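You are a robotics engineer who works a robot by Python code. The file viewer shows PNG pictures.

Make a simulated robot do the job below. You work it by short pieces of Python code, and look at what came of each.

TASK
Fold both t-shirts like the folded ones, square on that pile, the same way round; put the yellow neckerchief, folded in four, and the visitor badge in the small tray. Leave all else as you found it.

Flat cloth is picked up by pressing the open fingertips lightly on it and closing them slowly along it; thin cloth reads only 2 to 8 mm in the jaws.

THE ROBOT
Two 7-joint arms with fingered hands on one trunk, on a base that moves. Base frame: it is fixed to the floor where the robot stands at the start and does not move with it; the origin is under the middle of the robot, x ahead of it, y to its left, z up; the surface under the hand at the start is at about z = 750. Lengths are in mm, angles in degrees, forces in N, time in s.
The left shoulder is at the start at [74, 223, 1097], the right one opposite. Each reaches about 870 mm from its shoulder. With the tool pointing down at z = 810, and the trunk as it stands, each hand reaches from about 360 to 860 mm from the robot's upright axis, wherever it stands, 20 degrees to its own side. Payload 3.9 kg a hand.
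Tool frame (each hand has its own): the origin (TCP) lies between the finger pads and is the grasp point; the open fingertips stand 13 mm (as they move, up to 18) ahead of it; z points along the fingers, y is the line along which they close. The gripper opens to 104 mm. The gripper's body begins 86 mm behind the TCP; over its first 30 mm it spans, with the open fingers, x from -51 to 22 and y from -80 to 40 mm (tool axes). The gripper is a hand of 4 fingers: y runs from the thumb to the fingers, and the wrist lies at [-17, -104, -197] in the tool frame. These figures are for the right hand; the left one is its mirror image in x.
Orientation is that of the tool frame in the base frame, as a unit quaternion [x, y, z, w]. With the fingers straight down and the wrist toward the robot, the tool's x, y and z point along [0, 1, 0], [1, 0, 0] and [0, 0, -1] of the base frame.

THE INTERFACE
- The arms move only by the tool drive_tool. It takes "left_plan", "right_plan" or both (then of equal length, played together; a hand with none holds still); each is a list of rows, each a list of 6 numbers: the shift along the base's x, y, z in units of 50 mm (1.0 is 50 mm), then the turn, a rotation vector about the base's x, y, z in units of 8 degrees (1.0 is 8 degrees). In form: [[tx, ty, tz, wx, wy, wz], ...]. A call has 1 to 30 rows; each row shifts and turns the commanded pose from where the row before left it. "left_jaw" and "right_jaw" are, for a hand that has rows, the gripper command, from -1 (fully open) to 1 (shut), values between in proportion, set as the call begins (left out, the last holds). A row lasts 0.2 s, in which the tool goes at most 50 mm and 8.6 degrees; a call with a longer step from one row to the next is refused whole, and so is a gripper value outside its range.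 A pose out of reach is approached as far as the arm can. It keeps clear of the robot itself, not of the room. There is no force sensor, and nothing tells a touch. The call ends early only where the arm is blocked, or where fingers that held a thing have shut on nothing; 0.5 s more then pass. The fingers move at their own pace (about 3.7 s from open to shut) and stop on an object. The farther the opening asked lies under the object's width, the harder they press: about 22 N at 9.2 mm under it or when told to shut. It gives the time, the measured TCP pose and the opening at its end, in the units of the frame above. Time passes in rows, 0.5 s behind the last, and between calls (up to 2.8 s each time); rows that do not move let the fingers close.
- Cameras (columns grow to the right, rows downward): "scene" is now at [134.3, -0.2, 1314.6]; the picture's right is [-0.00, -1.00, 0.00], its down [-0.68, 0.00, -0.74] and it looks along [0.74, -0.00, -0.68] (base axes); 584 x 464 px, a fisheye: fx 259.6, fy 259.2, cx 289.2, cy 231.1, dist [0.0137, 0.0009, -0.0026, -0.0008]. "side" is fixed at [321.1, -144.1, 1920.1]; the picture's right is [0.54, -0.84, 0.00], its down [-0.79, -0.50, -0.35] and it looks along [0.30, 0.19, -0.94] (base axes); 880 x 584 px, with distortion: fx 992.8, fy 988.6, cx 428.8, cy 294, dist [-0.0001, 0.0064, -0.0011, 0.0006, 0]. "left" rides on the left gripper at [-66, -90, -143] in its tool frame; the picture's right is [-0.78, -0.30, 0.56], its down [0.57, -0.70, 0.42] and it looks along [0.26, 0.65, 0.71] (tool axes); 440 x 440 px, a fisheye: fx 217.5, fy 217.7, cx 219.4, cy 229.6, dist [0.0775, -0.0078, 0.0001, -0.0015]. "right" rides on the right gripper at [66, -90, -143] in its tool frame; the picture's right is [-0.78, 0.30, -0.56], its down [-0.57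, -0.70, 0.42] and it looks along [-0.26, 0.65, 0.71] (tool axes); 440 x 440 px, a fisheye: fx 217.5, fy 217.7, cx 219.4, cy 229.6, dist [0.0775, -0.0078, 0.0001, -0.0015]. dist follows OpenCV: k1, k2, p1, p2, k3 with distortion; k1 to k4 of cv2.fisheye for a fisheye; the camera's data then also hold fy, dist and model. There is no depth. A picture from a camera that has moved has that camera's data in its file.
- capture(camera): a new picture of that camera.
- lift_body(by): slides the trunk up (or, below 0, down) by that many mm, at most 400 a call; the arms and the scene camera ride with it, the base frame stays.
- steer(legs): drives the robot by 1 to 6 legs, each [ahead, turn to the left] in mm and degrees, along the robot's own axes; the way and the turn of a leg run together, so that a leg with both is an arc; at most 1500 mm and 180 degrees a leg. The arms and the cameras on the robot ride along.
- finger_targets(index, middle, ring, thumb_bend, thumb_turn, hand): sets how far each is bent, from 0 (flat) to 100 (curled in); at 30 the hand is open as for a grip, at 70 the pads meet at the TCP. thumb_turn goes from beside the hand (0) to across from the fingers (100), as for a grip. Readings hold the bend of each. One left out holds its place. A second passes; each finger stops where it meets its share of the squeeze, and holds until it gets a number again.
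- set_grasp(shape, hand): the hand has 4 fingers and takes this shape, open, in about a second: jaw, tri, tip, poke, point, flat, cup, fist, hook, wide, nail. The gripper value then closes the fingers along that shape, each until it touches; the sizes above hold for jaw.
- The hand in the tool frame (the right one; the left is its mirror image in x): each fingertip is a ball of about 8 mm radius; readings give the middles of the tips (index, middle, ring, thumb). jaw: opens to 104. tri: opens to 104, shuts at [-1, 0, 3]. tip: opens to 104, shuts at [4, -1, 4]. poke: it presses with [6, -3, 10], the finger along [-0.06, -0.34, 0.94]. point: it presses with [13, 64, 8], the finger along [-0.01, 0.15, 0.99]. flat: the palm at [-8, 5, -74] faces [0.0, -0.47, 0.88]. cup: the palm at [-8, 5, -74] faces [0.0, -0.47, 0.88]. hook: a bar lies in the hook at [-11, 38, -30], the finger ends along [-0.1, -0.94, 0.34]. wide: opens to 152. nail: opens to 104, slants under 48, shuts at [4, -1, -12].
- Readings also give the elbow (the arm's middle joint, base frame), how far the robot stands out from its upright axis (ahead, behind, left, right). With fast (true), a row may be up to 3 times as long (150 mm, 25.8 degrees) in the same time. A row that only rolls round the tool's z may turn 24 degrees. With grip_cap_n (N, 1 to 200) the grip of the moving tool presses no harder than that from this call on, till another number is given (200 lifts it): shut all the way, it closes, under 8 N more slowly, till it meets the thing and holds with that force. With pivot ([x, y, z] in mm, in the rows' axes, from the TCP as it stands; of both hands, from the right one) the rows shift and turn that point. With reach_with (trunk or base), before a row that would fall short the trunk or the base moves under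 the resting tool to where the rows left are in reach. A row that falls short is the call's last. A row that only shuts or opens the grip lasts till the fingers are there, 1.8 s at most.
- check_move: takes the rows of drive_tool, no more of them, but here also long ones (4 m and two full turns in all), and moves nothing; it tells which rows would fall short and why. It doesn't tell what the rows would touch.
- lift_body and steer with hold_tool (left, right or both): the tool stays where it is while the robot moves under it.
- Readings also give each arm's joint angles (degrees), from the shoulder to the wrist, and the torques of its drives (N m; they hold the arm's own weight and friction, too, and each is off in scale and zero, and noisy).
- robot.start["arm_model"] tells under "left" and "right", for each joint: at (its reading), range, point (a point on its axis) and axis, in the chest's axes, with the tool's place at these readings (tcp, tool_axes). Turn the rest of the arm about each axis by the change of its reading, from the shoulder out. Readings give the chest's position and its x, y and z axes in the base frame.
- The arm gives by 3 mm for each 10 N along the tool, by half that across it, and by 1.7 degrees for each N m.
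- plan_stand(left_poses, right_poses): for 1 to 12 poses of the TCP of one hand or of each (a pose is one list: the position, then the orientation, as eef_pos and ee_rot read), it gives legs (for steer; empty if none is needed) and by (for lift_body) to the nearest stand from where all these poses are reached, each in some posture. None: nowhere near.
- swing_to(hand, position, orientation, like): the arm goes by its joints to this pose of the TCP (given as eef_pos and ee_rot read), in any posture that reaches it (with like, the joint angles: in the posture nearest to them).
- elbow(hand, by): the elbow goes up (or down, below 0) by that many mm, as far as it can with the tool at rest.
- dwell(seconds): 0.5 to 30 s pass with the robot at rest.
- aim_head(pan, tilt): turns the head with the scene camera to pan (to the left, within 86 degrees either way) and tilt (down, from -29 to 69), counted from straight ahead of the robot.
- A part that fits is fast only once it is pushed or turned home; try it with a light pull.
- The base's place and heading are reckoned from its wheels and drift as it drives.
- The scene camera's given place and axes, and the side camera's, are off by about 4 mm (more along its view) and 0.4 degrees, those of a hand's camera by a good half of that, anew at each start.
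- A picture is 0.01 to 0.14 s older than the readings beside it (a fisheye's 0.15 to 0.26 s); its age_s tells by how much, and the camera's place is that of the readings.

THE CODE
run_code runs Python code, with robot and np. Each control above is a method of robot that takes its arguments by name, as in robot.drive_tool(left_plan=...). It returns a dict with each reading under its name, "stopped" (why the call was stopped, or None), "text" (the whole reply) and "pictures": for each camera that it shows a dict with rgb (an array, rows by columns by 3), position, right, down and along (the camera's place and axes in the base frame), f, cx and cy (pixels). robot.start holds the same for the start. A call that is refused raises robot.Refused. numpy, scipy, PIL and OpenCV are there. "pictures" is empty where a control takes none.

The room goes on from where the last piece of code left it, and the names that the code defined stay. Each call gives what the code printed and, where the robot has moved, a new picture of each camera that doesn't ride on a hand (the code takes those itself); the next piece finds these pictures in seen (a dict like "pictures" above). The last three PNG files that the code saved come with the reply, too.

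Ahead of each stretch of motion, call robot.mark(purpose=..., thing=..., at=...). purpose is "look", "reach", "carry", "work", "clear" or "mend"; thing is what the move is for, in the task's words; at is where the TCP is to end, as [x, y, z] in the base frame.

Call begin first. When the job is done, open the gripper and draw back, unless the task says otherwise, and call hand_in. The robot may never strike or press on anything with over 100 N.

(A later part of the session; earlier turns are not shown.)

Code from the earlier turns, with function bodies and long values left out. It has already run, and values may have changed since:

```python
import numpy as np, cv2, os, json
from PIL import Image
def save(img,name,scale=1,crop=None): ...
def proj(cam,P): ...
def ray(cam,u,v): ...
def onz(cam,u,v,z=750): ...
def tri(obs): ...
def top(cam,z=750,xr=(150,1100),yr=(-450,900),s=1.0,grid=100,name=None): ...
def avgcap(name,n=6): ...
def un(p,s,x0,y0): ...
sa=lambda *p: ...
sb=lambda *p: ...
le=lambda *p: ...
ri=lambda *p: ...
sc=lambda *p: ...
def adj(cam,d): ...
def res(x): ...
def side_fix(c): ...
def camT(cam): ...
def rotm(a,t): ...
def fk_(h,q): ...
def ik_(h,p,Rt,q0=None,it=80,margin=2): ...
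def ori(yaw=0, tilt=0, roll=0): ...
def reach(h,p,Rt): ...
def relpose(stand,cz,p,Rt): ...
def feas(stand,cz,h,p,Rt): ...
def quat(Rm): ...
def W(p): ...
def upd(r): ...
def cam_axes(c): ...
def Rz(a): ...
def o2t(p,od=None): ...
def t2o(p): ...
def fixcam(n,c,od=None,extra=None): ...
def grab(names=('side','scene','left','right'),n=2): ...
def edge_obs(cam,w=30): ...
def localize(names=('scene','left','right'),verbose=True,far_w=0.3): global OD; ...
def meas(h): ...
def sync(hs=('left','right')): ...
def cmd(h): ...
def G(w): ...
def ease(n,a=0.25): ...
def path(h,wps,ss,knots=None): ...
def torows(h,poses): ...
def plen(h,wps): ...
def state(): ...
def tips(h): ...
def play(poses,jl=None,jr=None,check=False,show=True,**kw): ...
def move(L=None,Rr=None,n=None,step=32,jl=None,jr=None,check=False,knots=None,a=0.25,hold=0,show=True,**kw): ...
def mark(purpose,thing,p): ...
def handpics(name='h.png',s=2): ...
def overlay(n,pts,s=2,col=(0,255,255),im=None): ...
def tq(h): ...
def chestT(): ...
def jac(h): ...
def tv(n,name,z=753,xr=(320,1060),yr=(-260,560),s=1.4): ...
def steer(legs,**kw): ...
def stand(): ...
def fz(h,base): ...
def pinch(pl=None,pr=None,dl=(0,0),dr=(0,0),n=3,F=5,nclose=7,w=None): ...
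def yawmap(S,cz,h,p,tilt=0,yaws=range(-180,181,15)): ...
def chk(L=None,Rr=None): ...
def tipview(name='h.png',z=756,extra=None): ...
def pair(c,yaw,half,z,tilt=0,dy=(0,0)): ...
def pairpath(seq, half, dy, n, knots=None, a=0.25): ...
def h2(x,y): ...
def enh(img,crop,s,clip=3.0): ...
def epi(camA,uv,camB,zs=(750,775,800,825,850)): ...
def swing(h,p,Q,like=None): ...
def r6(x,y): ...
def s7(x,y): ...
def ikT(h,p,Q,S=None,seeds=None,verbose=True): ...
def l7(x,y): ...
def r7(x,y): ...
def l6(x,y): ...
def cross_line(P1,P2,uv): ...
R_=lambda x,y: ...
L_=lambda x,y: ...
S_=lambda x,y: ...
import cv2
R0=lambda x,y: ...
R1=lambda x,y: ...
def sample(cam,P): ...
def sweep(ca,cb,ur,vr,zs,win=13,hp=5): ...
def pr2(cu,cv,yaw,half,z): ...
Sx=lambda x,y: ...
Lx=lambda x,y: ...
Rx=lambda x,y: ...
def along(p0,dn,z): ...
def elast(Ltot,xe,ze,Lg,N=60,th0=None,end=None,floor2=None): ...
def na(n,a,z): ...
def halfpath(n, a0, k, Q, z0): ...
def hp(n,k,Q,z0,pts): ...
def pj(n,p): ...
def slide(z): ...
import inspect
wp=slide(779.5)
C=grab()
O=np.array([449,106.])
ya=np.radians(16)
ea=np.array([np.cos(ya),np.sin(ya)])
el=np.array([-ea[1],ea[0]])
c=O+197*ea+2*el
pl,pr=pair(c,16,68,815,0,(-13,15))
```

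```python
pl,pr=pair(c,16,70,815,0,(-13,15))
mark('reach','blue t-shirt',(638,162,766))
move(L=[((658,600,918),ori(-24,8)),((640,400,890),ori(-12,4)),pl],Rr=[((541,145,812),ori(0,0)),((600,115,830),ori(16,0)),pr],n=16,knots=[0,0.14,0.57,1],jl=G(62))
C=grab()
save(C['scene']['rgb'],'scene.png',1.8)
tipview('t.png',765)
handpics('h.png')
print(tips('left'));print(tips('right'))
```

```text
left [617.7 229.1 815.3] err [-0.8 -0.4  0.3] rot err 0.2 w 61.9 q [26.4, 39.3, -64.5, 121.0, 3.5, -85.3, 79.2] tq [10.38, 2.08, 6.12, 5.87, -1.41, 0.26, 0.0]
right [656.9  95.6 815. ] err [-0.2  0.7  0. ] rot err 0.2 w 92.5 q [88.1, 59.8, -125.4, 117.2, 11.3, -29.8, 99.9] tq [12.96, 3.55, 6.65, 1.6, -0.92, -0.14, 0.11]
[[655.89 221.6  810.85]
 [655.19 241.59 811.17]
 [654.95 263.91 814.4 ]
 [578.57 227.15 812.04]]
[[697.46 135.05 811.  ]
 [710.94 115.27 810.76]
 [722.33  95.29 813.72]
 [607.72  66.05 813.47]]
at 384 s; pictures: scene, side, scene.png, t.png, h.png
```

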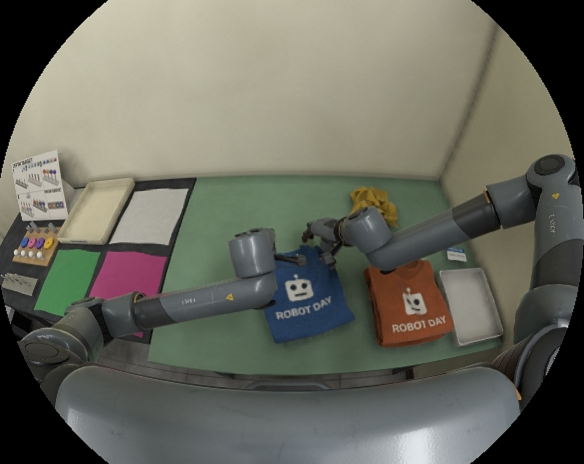

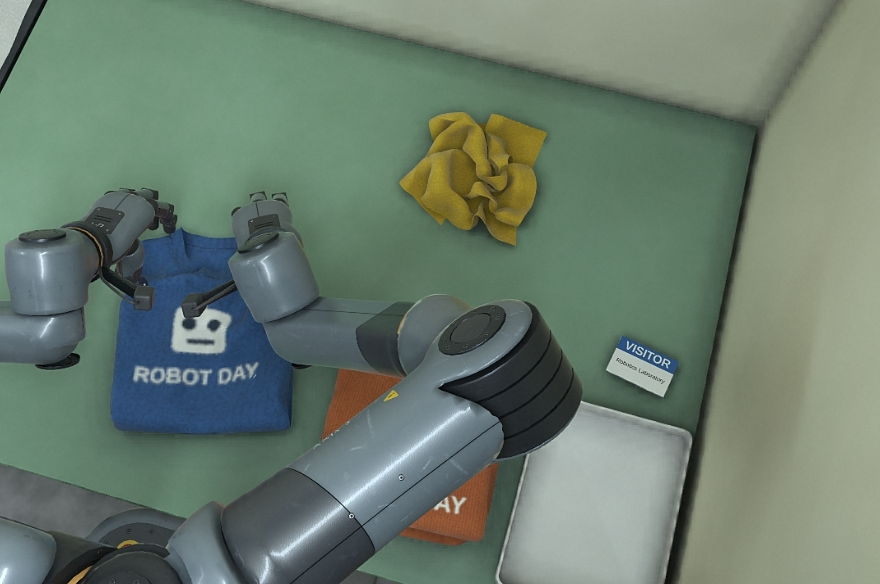

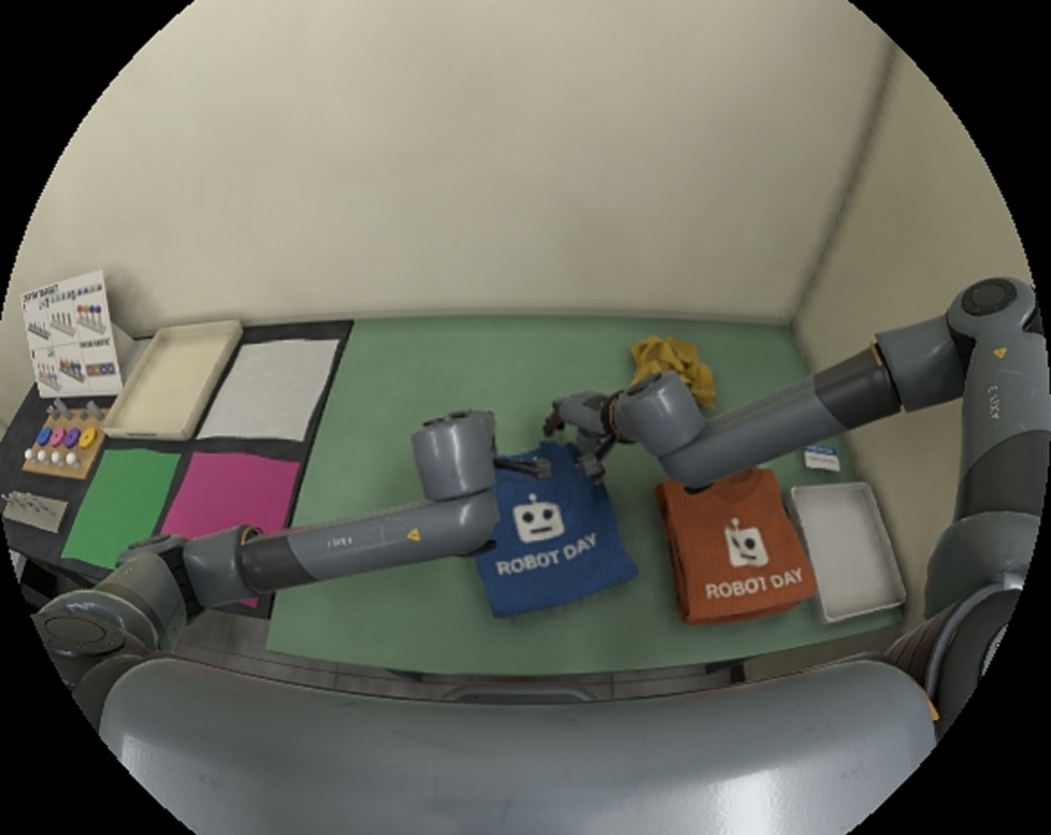

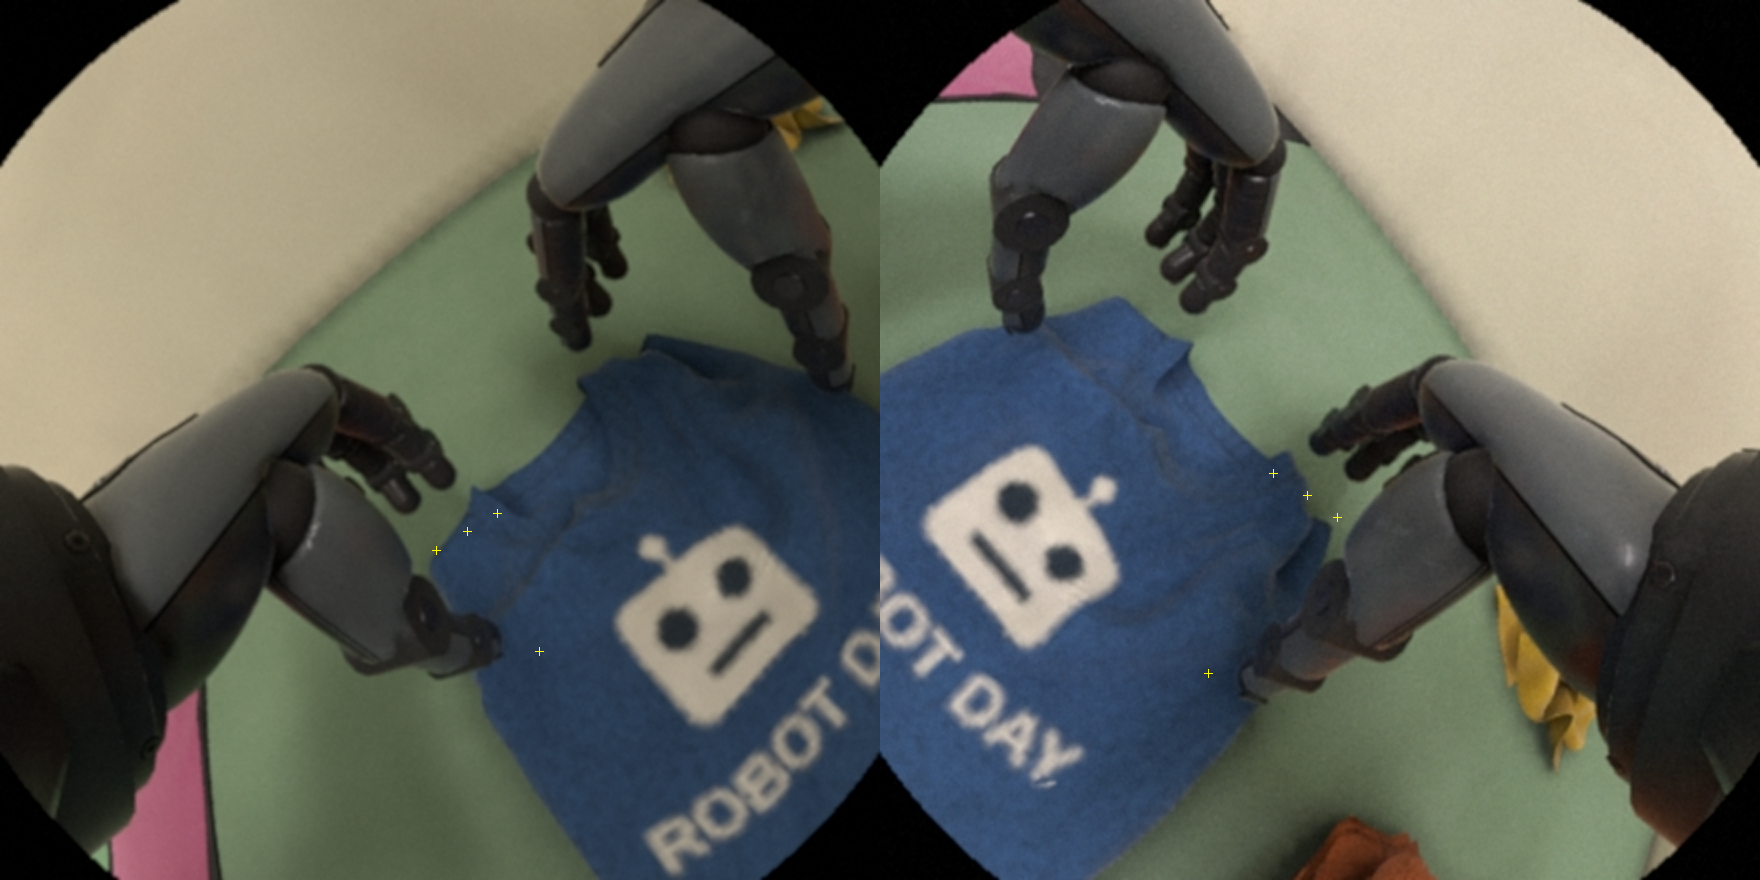

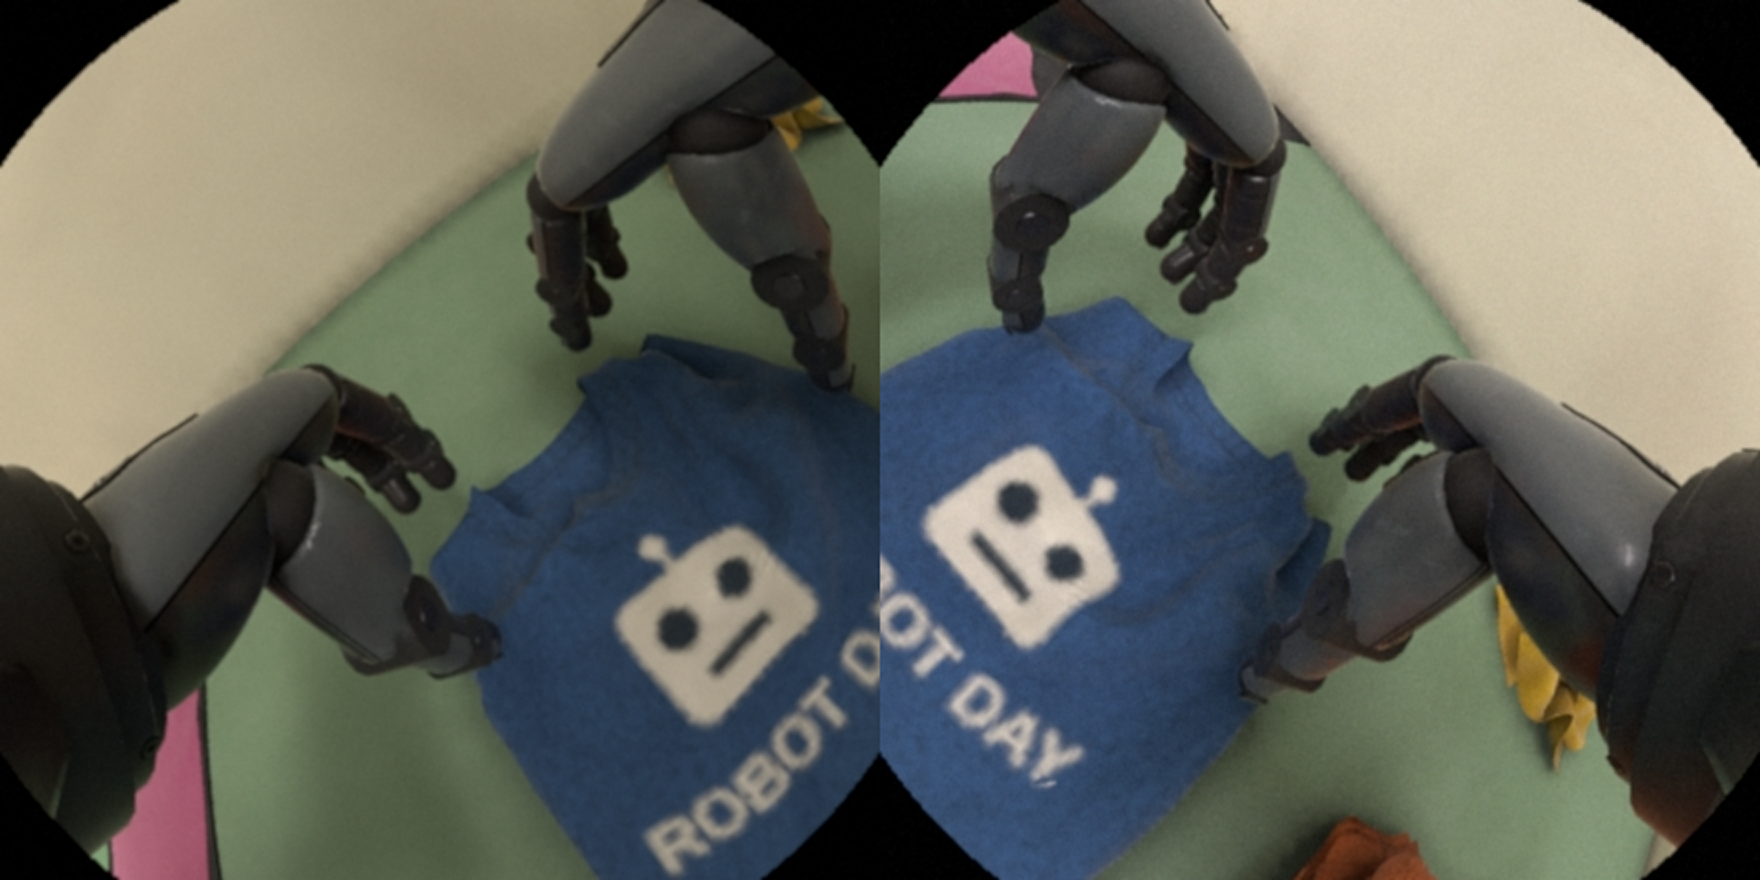

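```python
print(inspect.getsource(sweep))
out=sweep(C['left'],C['right'],(520,730),(20,290),np.arange(745,800,1.0))
print(type(out), [getattr(o,'shape',None) for o in out])
```

```text
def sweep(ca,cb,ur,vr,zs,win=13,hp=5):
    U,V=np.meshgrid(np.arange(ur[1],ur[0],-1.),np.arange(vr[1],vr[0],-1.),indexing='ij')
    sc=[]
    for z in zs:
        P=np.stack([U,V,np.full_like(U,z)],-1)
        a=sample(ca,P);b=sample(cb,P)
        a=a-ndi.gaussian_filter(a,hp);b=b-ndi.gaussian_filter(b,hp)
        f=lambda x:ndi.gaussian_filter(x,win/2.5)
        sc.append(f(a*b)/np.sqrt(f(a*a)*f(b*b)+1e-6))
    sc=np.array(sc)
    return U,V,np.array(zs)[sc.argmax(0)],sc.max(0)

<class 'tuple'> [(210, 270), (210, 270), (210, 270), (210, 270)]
at 384 s; pictures: none, as the robot has not moved
```

```python
U_,V_,Z_,S_=out
for lat in (-85,-68,-40,0,40,72,90):
    row=[]
    for s_ in range(130,265,10):
        p=O+s_*ea+lat*el; i=int(730-p[0]); j=int(290-p[1])
        row.append('%3d%s'%(Z_[i,j]-750,' ' if S_[i,j]>0.6 else '?') if 0<=i<210 and 0<=j<270 else ' -- ')
    print(lat,' '.join(row))
print('s  ',' '.join('%4d'%s_ for s_ in range(130,265,10)))
im=cv2.applyColorMap(np.clip((Z_-748)*6,0,255).astype(np.uint8),cv2.COLORMAP_JET)[...,::-1].copy(); im[S_<0.5]=0
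save(im,'z.png',3)
tv('left','t1.png',z=768,xr=(520,730),yr=(20,290),s=3)
tv('right','t2.png',z=768,xr=(520,730),yr=(20,290),s=3)
```

```text
-85  11?  30?   6?  -5?  -5?  39?  29?  28?  23?  -3   -5   -5   44?  42?
-68  26?  22?   7?  49?  -5?  -5?  20?  12?   6?   2?  -5?  36?  49?  49?
-40  11?  -2?  14?  13?   7?  20?  18?  18?  14?  41?  31?  17?   7?  47 
0  23?  18?  23?  15?   4?  -5?  38?  12?  25?  10?  49?  40?  29?  13?
40  22   21   49?  35?  19?  13?  49?  42?  38?  49?   7?   1?  49   45 
72  11?  46?  47?  49?  46?  43?  28?  18?  16?  14?  -5?  -5?   1?  45 
90  28?  24?  19?  12?  39?  35   31   28   22?  21?  18?  40?   3?  49?
s    130  140  150  160  170  180  190  200  210  220  230  240  250  260
at 384 s; pictures: z.png, t1.png, t2.png
```

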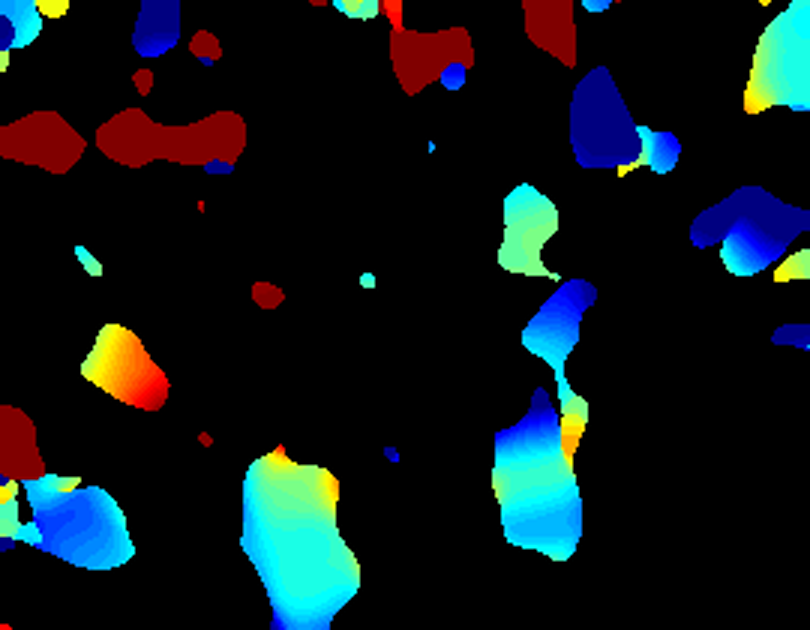

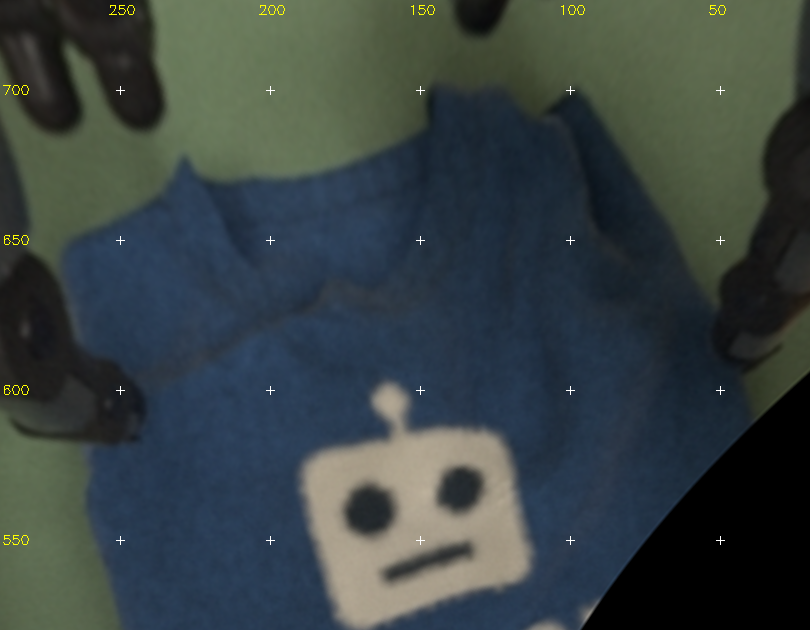

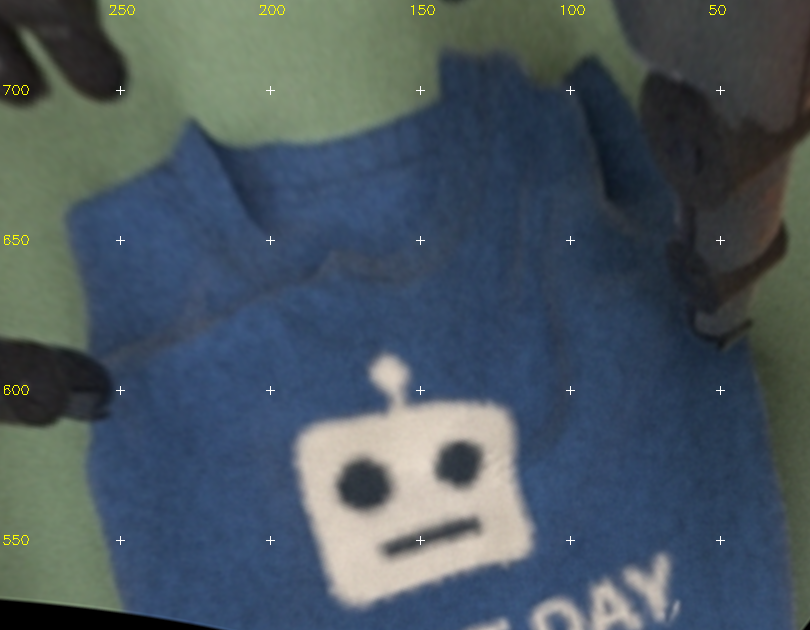

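```python
gl=np.array([617.5,229,765.]); gr=np.array([663,99,766.5])
move(L=[((*gl[:2],796),pl[1]),(gl,pl[1])],Rr=[((*gr[:2],797),pr[1]),(gr,pr[1])],n=10,knots=[0,0.55,1],jr=G(64))
C=grab()
handpics('h.png')
```

```text
left [616.8 228.3 767.9] err [-0.7 -0.7  2.9] rot err 0.2 w 61.6 q [24.0, 37.7, -67.1, 114.2, -0.7, -78.9, 81.0] tq [8.62, 1.38, 4.23, 4.34, -0.57, 0.01, -0.06]
right [663.4  99.9 771.1] err [0.4 0.9 4.6] rot err 0.3 w 65.2 q [80.0, 55.1, -122.0, 109.3, 7.5, -29.3, 100.9] tq [10.02, 2.41, 2.82, 0.95, -0.38, -0.12, -0.08]
at 386 s; pictures: scene, side, h.png
```

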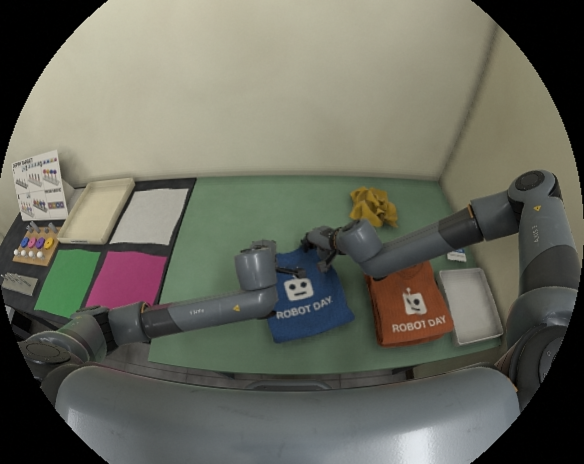

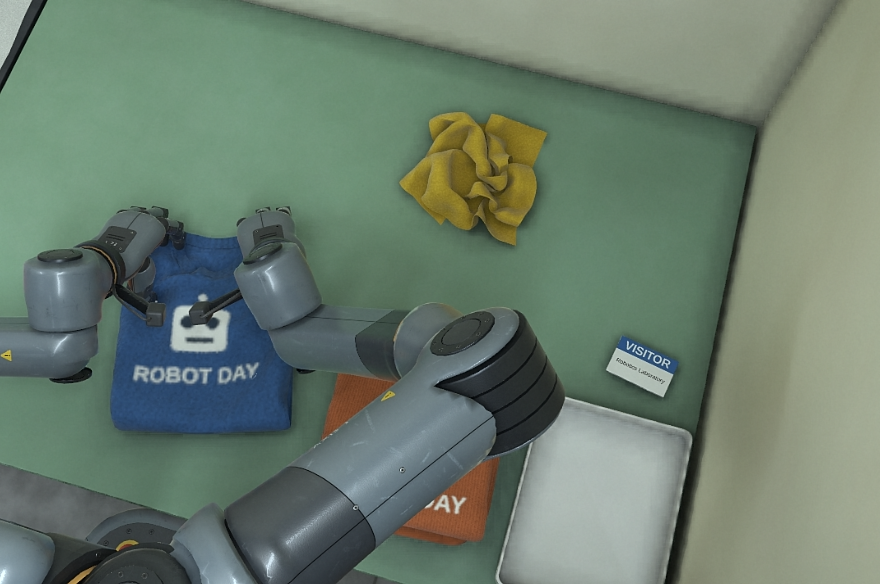

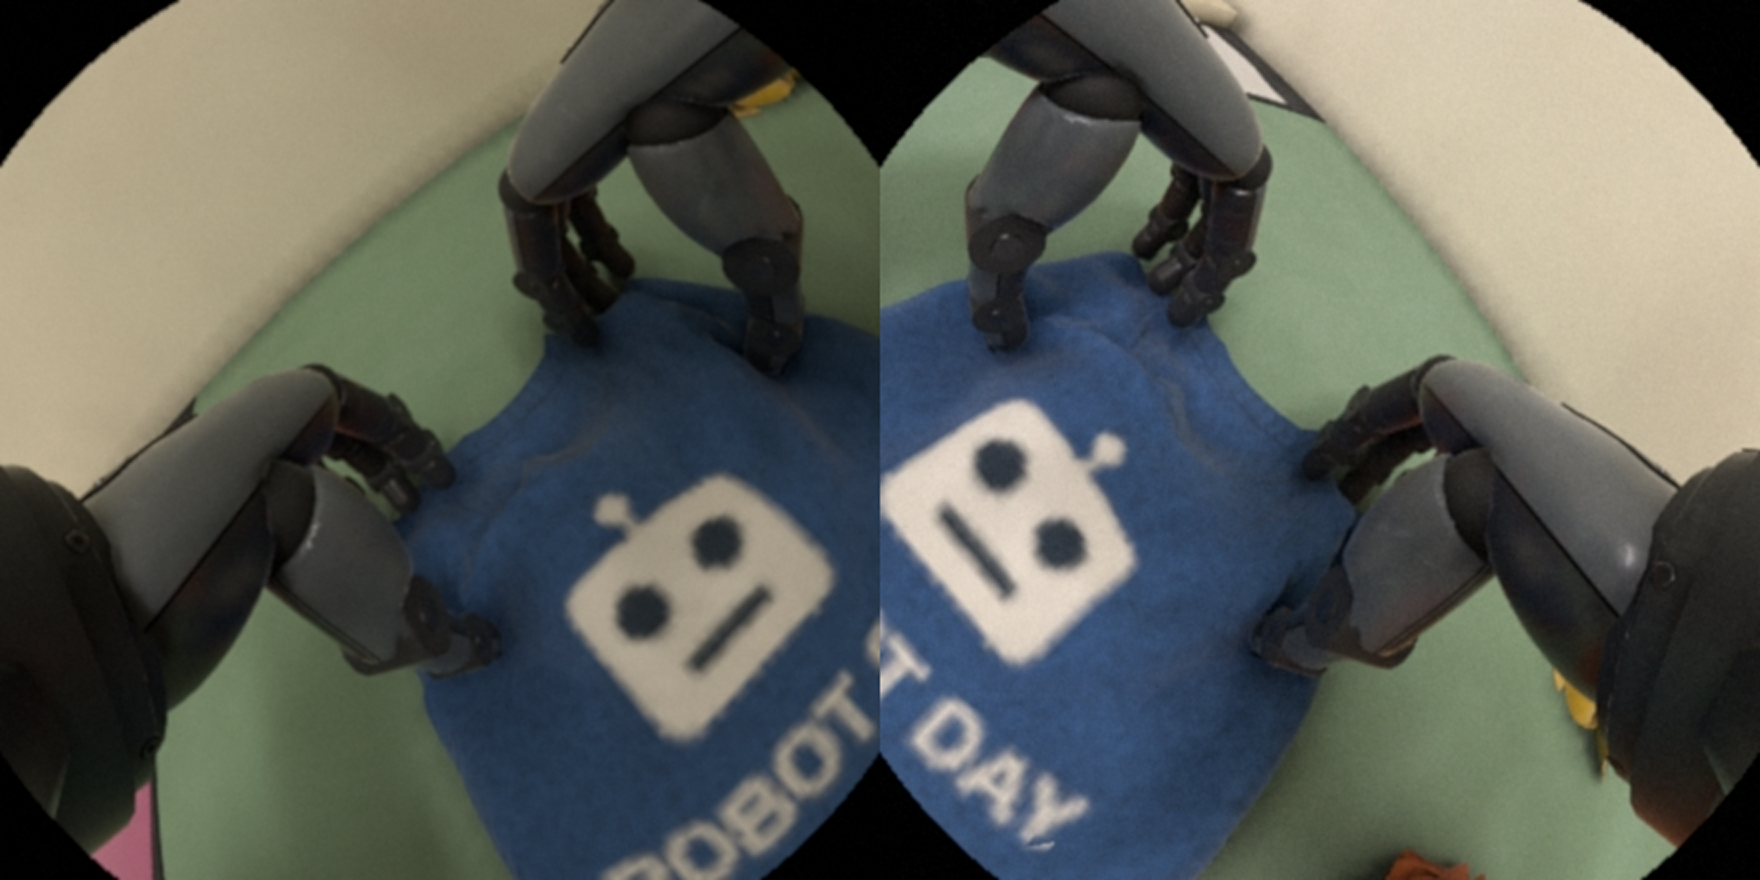

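```python
move(L=[(gl+[0,0,0.3],pl[1])],Rr=[(gr+[0,0,1.0],pr[1])],n=1,jl=1,jr=1,hold=12)
C=grab()
handpics('h.png')
print(tips('left'));print(tips('right'))
```

```text
left [616.1 227.4 769. ] err [-1.4 -1.6  3.7] rot err 0.2 w 0.0 q [24.0, 37.7, -67.1, 114.3, -0.8, -79.0, 81.0] tq [7.82, 2.28, 4.17, 4.1, -0.8, -0.15, -0.03]
right [662.6  99.9 772.1] err [-0.4  0.9  4.6] rot err 0.3 w 1.1 q [80.1, 55.2, -122.0, 109.6, 7.6, -29.4, 100.8] tq [10.01, 3.61, 4.36, 0.26, -0.51, -0.32, 0.02]
[[618.42 220.81 764.83]
 [618.46 238.75 767.07]
 [616.22 256.16 767.91]
 [597.83 227.62 765.65]]
[[657.62 105.33 769.58]
 [668.32  91.22 767.83]
 [677.61  74.65 770.4 ]
 [642.76  85.99 769.08]]
at 389 s; pictures: scene, side, h.png
```

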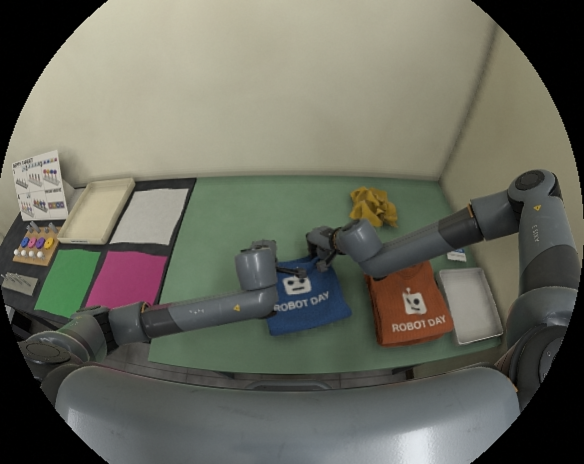

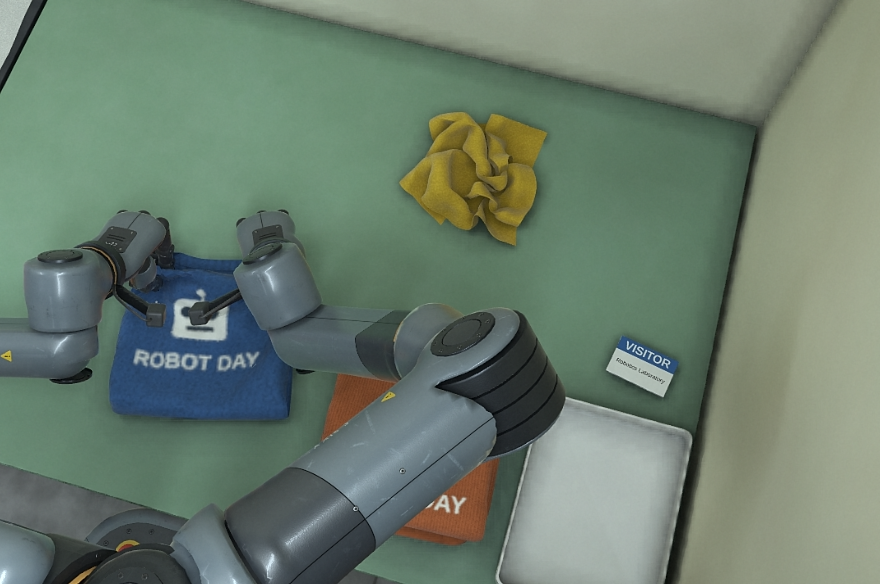

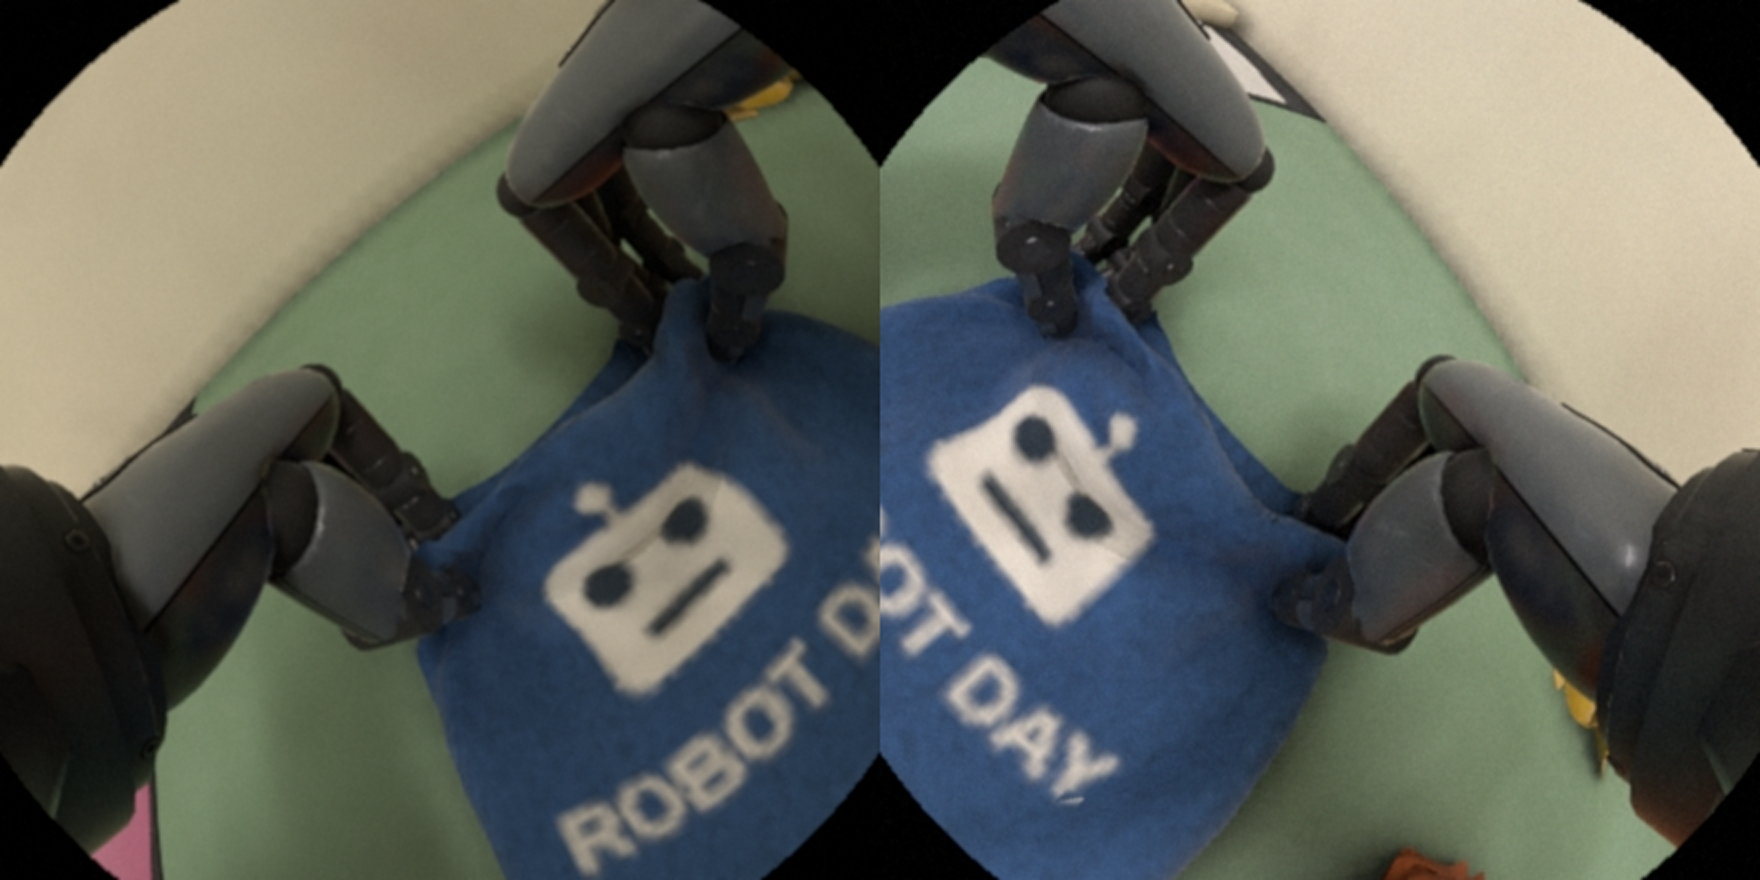

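```python
DY=(-16.3,11.7); HF=69.5
mark('carry','blue t-shirt',(556,-131,838))
P_=pairpath([(640.3,164,19.3,766.5,0),(636,163,19,800,0),(612,156,18,865,0)],HF,DY,7)
print(play(P_,check=True)['text'][:300] if False else '')
print(chk(P_['left'],P_['right']))
play(P_)
C=grab()
handpics('h.png')
save(C['side']['rgb'],'side.png',3,(60,150,380,470))
```

```text
every row is in reach
True
left [590.3 221.  865.9] err [-0.3 -1.1  0.9] rot err 0.2 w 0.0 q [27.1, 39.1, -62.7, 130.3, 5.2, -94.4, 77.4] tq [10.45, 1.21, 5.74, 5.38, -1.32, -0.04, -0.02]
right [633.7  89.7 865.2] err [ 0.2 -0.2  0.2] rot err 0.2 w 0.0 q [95.2, 67.1, -127.0, 128.3, 17.1, -33.5, 96.1] tq [12.7, 2.65, 5.96, 0.92, -0.85, -0.03, 0.0]
at 392 s; pictures: scene, side, h.png, side.png
```

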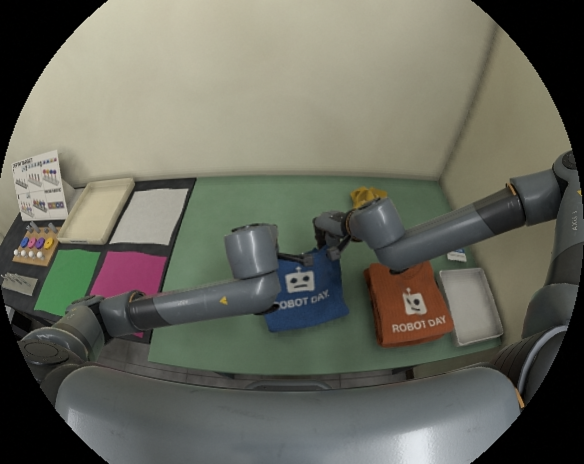

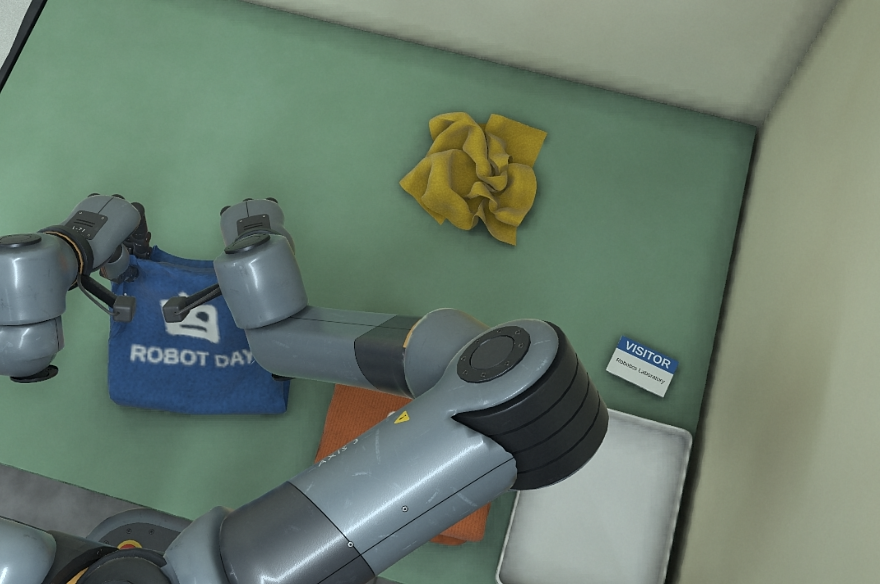

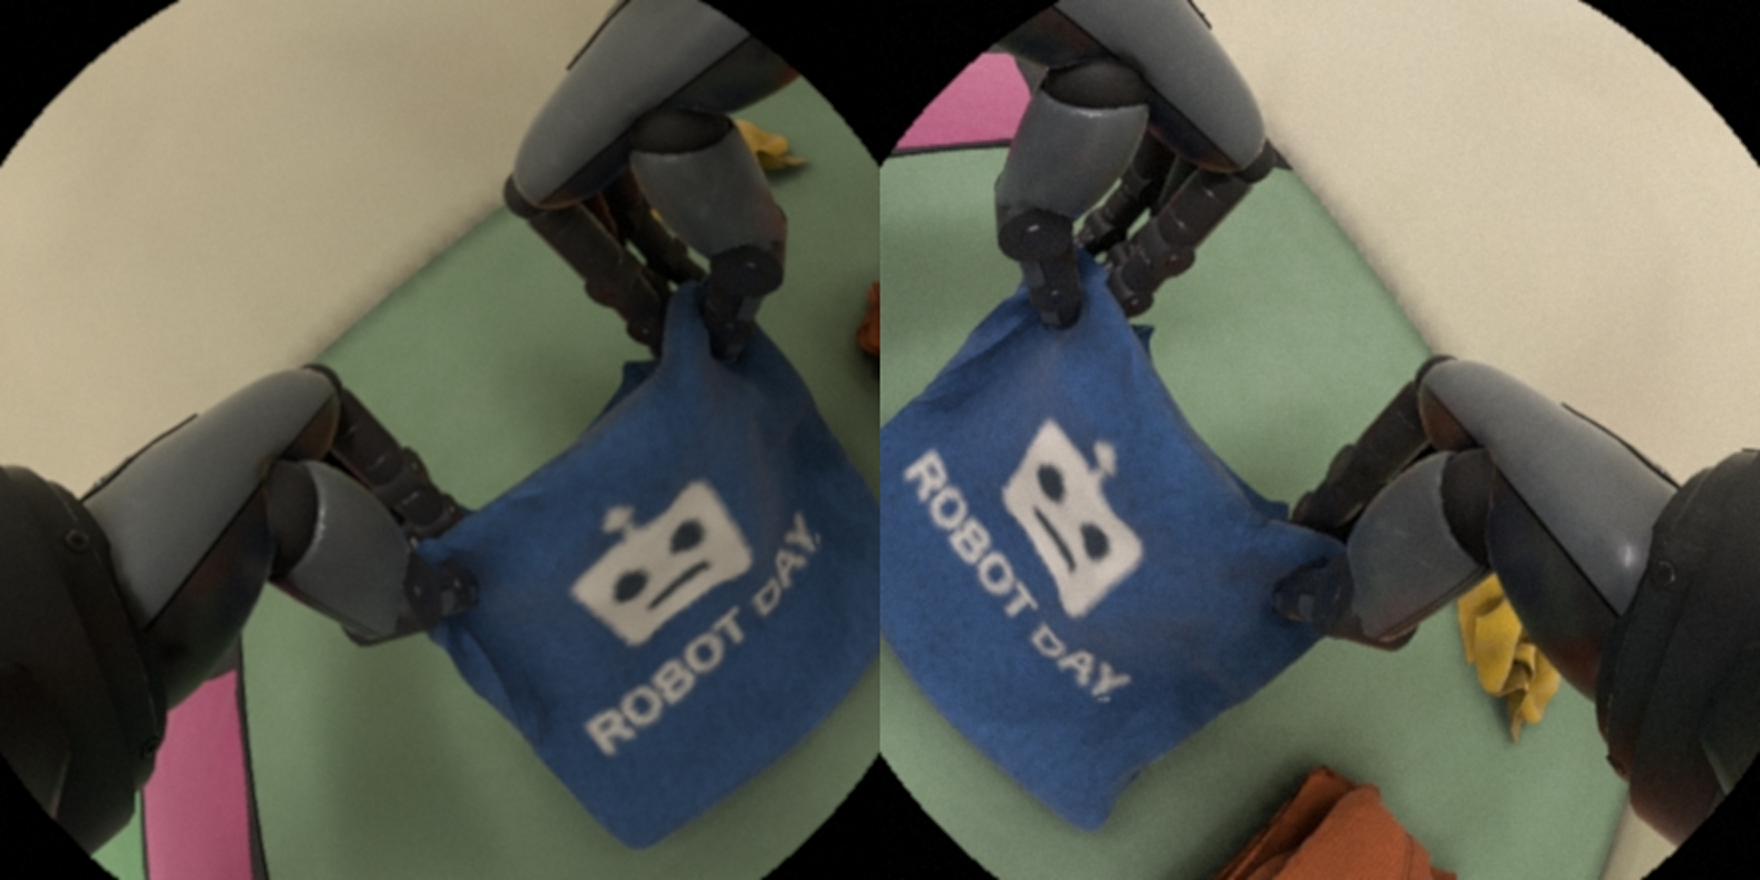

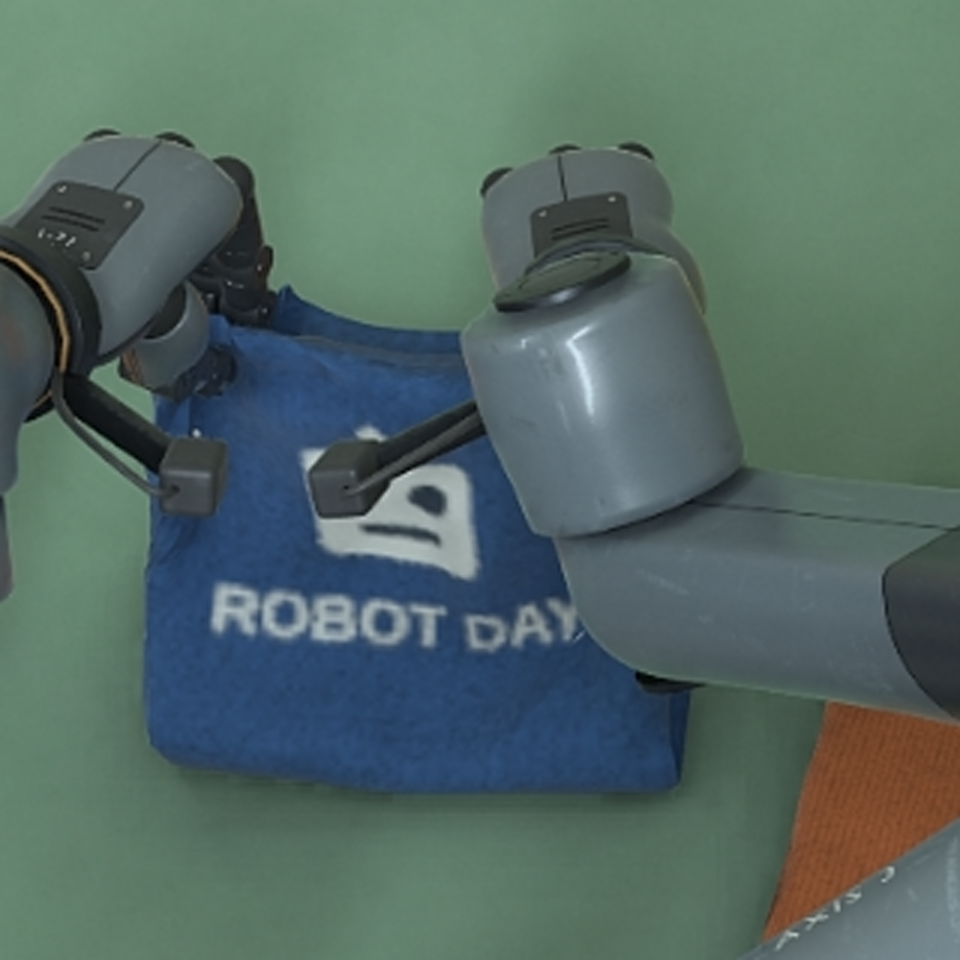

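```python
def ov(n,pts,name,scale,crop=None):
    im=C[n]['rgb'].copy().astype(np.uint8)
    if crop is None: crop=(0,0,im.shape[1],im.shape[0])
    im=cv2.resize(im[crop[1]:crop[3],crop[0]:crop[2]],None,fx=scale,fy=scale,interpolation=cv2.INTER_CUBIC)
    for p in pts:
        uv=np.array(proj(C[n],np.array(p,float))).ravel()
        cv2.drawMarker(im,(int((uv[0]-crop[0]+.5)*scale),int((uv[1]-crop[1]+.5)*scale)),(255,0,0),cv2.MARKER_CROSS,9,1)
    Image.fromarray(im).save(name)
pts=[(*(O+s_*ea+l_*el),755) for s_ in (150,190,225) for l_ in (-104,-50,0,50,106)]
ov('side',pts,'a.png',3,(60,150,380,470))
ov('scene',pts,'b.png',7,(240,220,380,350))
ov('left',pts,'c.png',2)
```

```text
at 392 s; pictures: a.png, b.png, c.png
```

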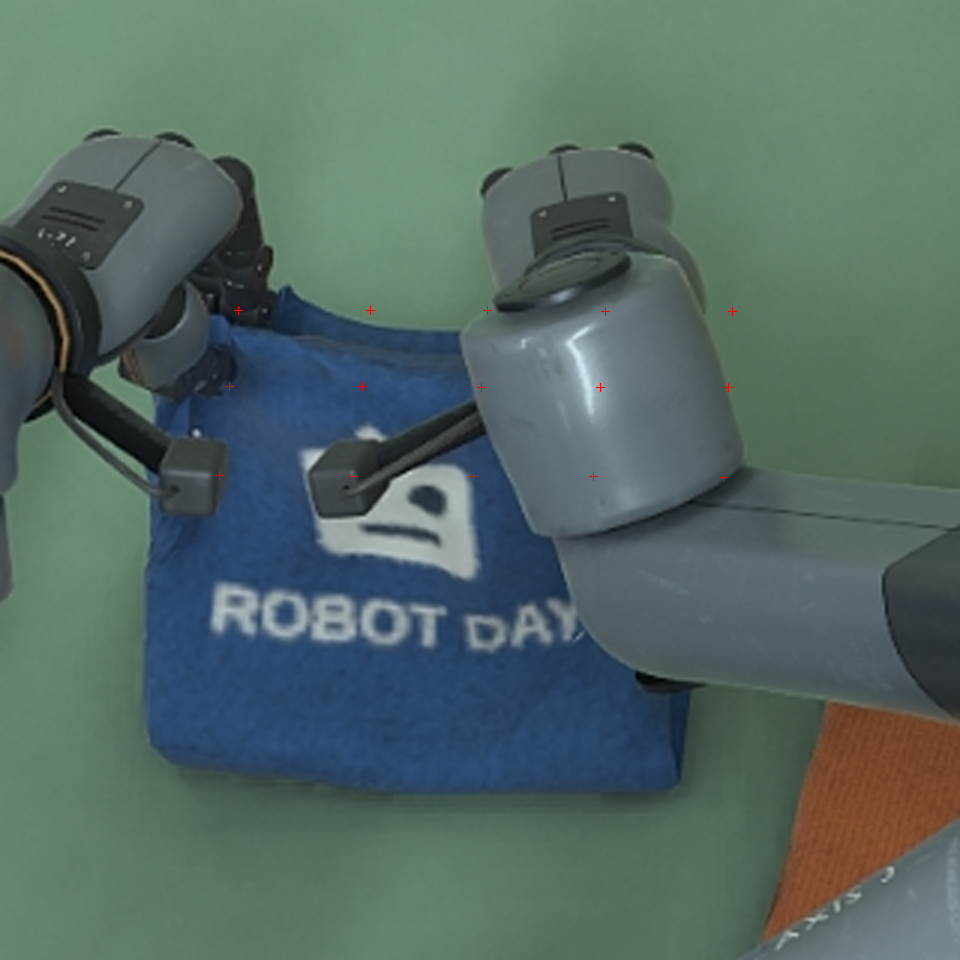

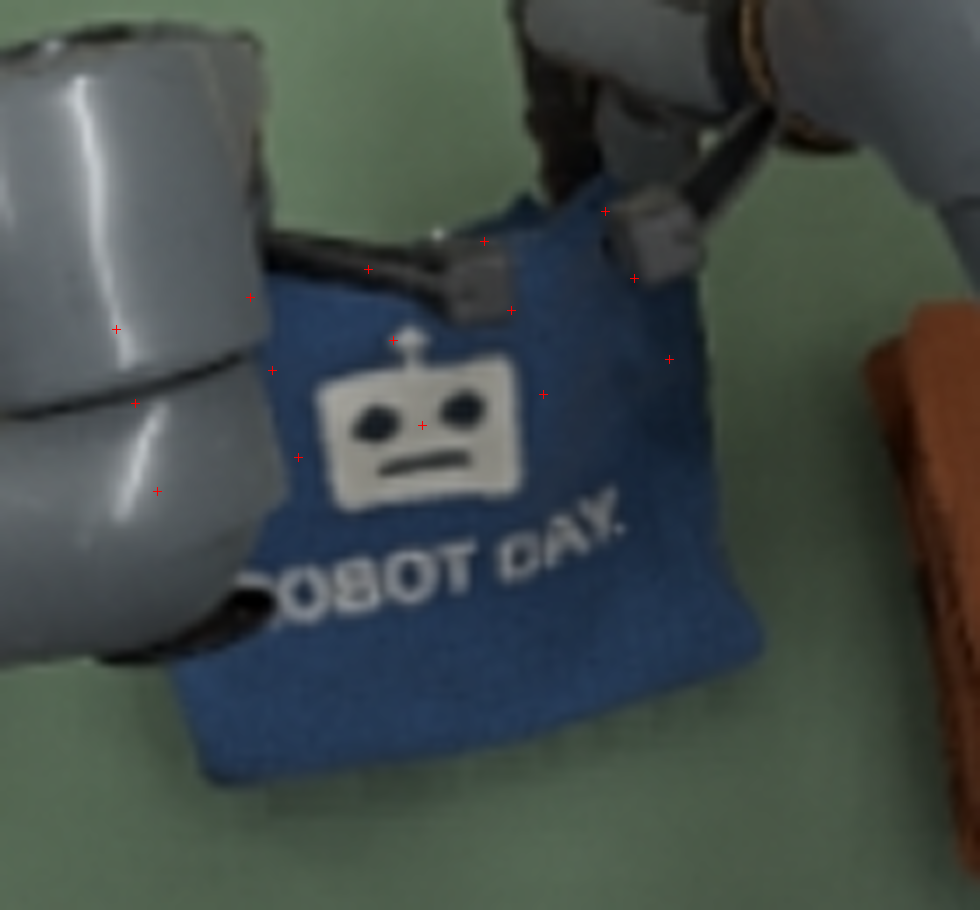

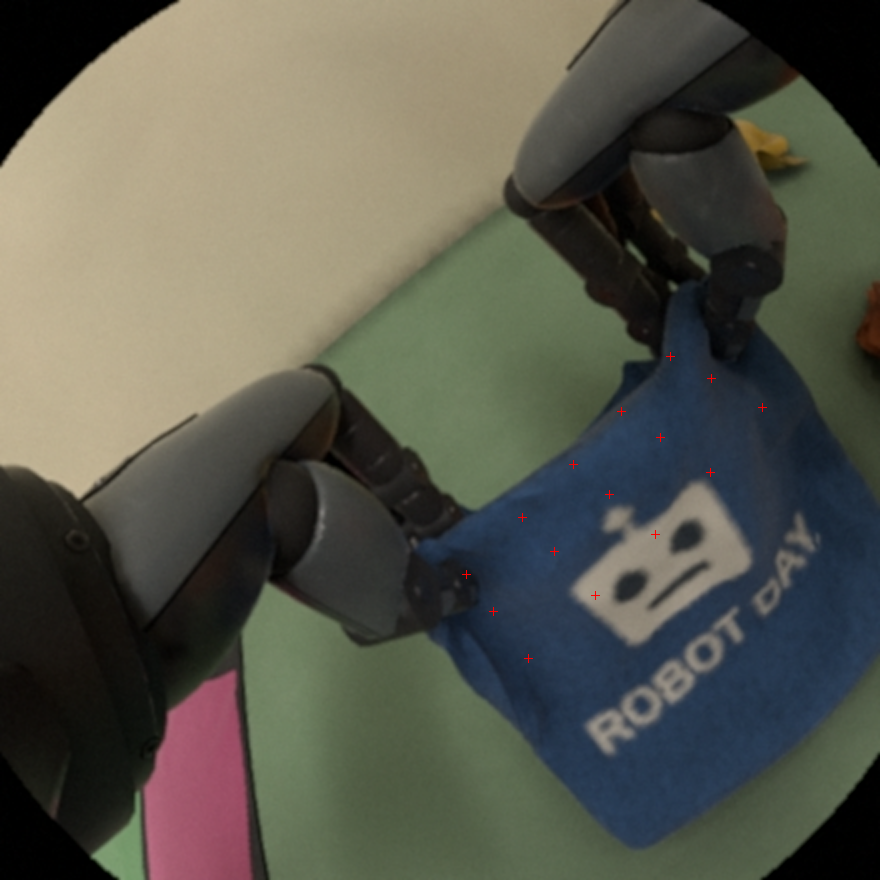

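```python
P_=pairpath([(612,156,18,865,0),(612,154,19,900,0),(618,153,20,935,0)],HF,DY,4)
print(chk(P_['left'],P_['right']))
play(P_)
C=grab()
handpics('h.png')
save(C['side']['rgb'],'side.png',3,(60,150,380,470))
```

```text
every row is in reach
True
left [593.7 217.9 935.5] err [-0.5 -0.4  0.5] rot err 0.4 w 0.0 q [33.2, 36.4, -56.9, 135.0, 12.6, -105.7, 76.8] tq [11.2, 1.01, 5.85, 4.74, -1.4, 0.08, 0.02]
right [642.2  88.1 935.2] err [0.4 0.4 0.2] rot err 0.3 w 0.0 q [107.5, 73.1, -127.8, 133.9, 34.2, -31.4, 83.1] tq [11.9, 1.86, 6.26, 0.55, -0.98, 0.05, -0.01]
at 394 s; pictures: scene, side, h.png, side.png
```

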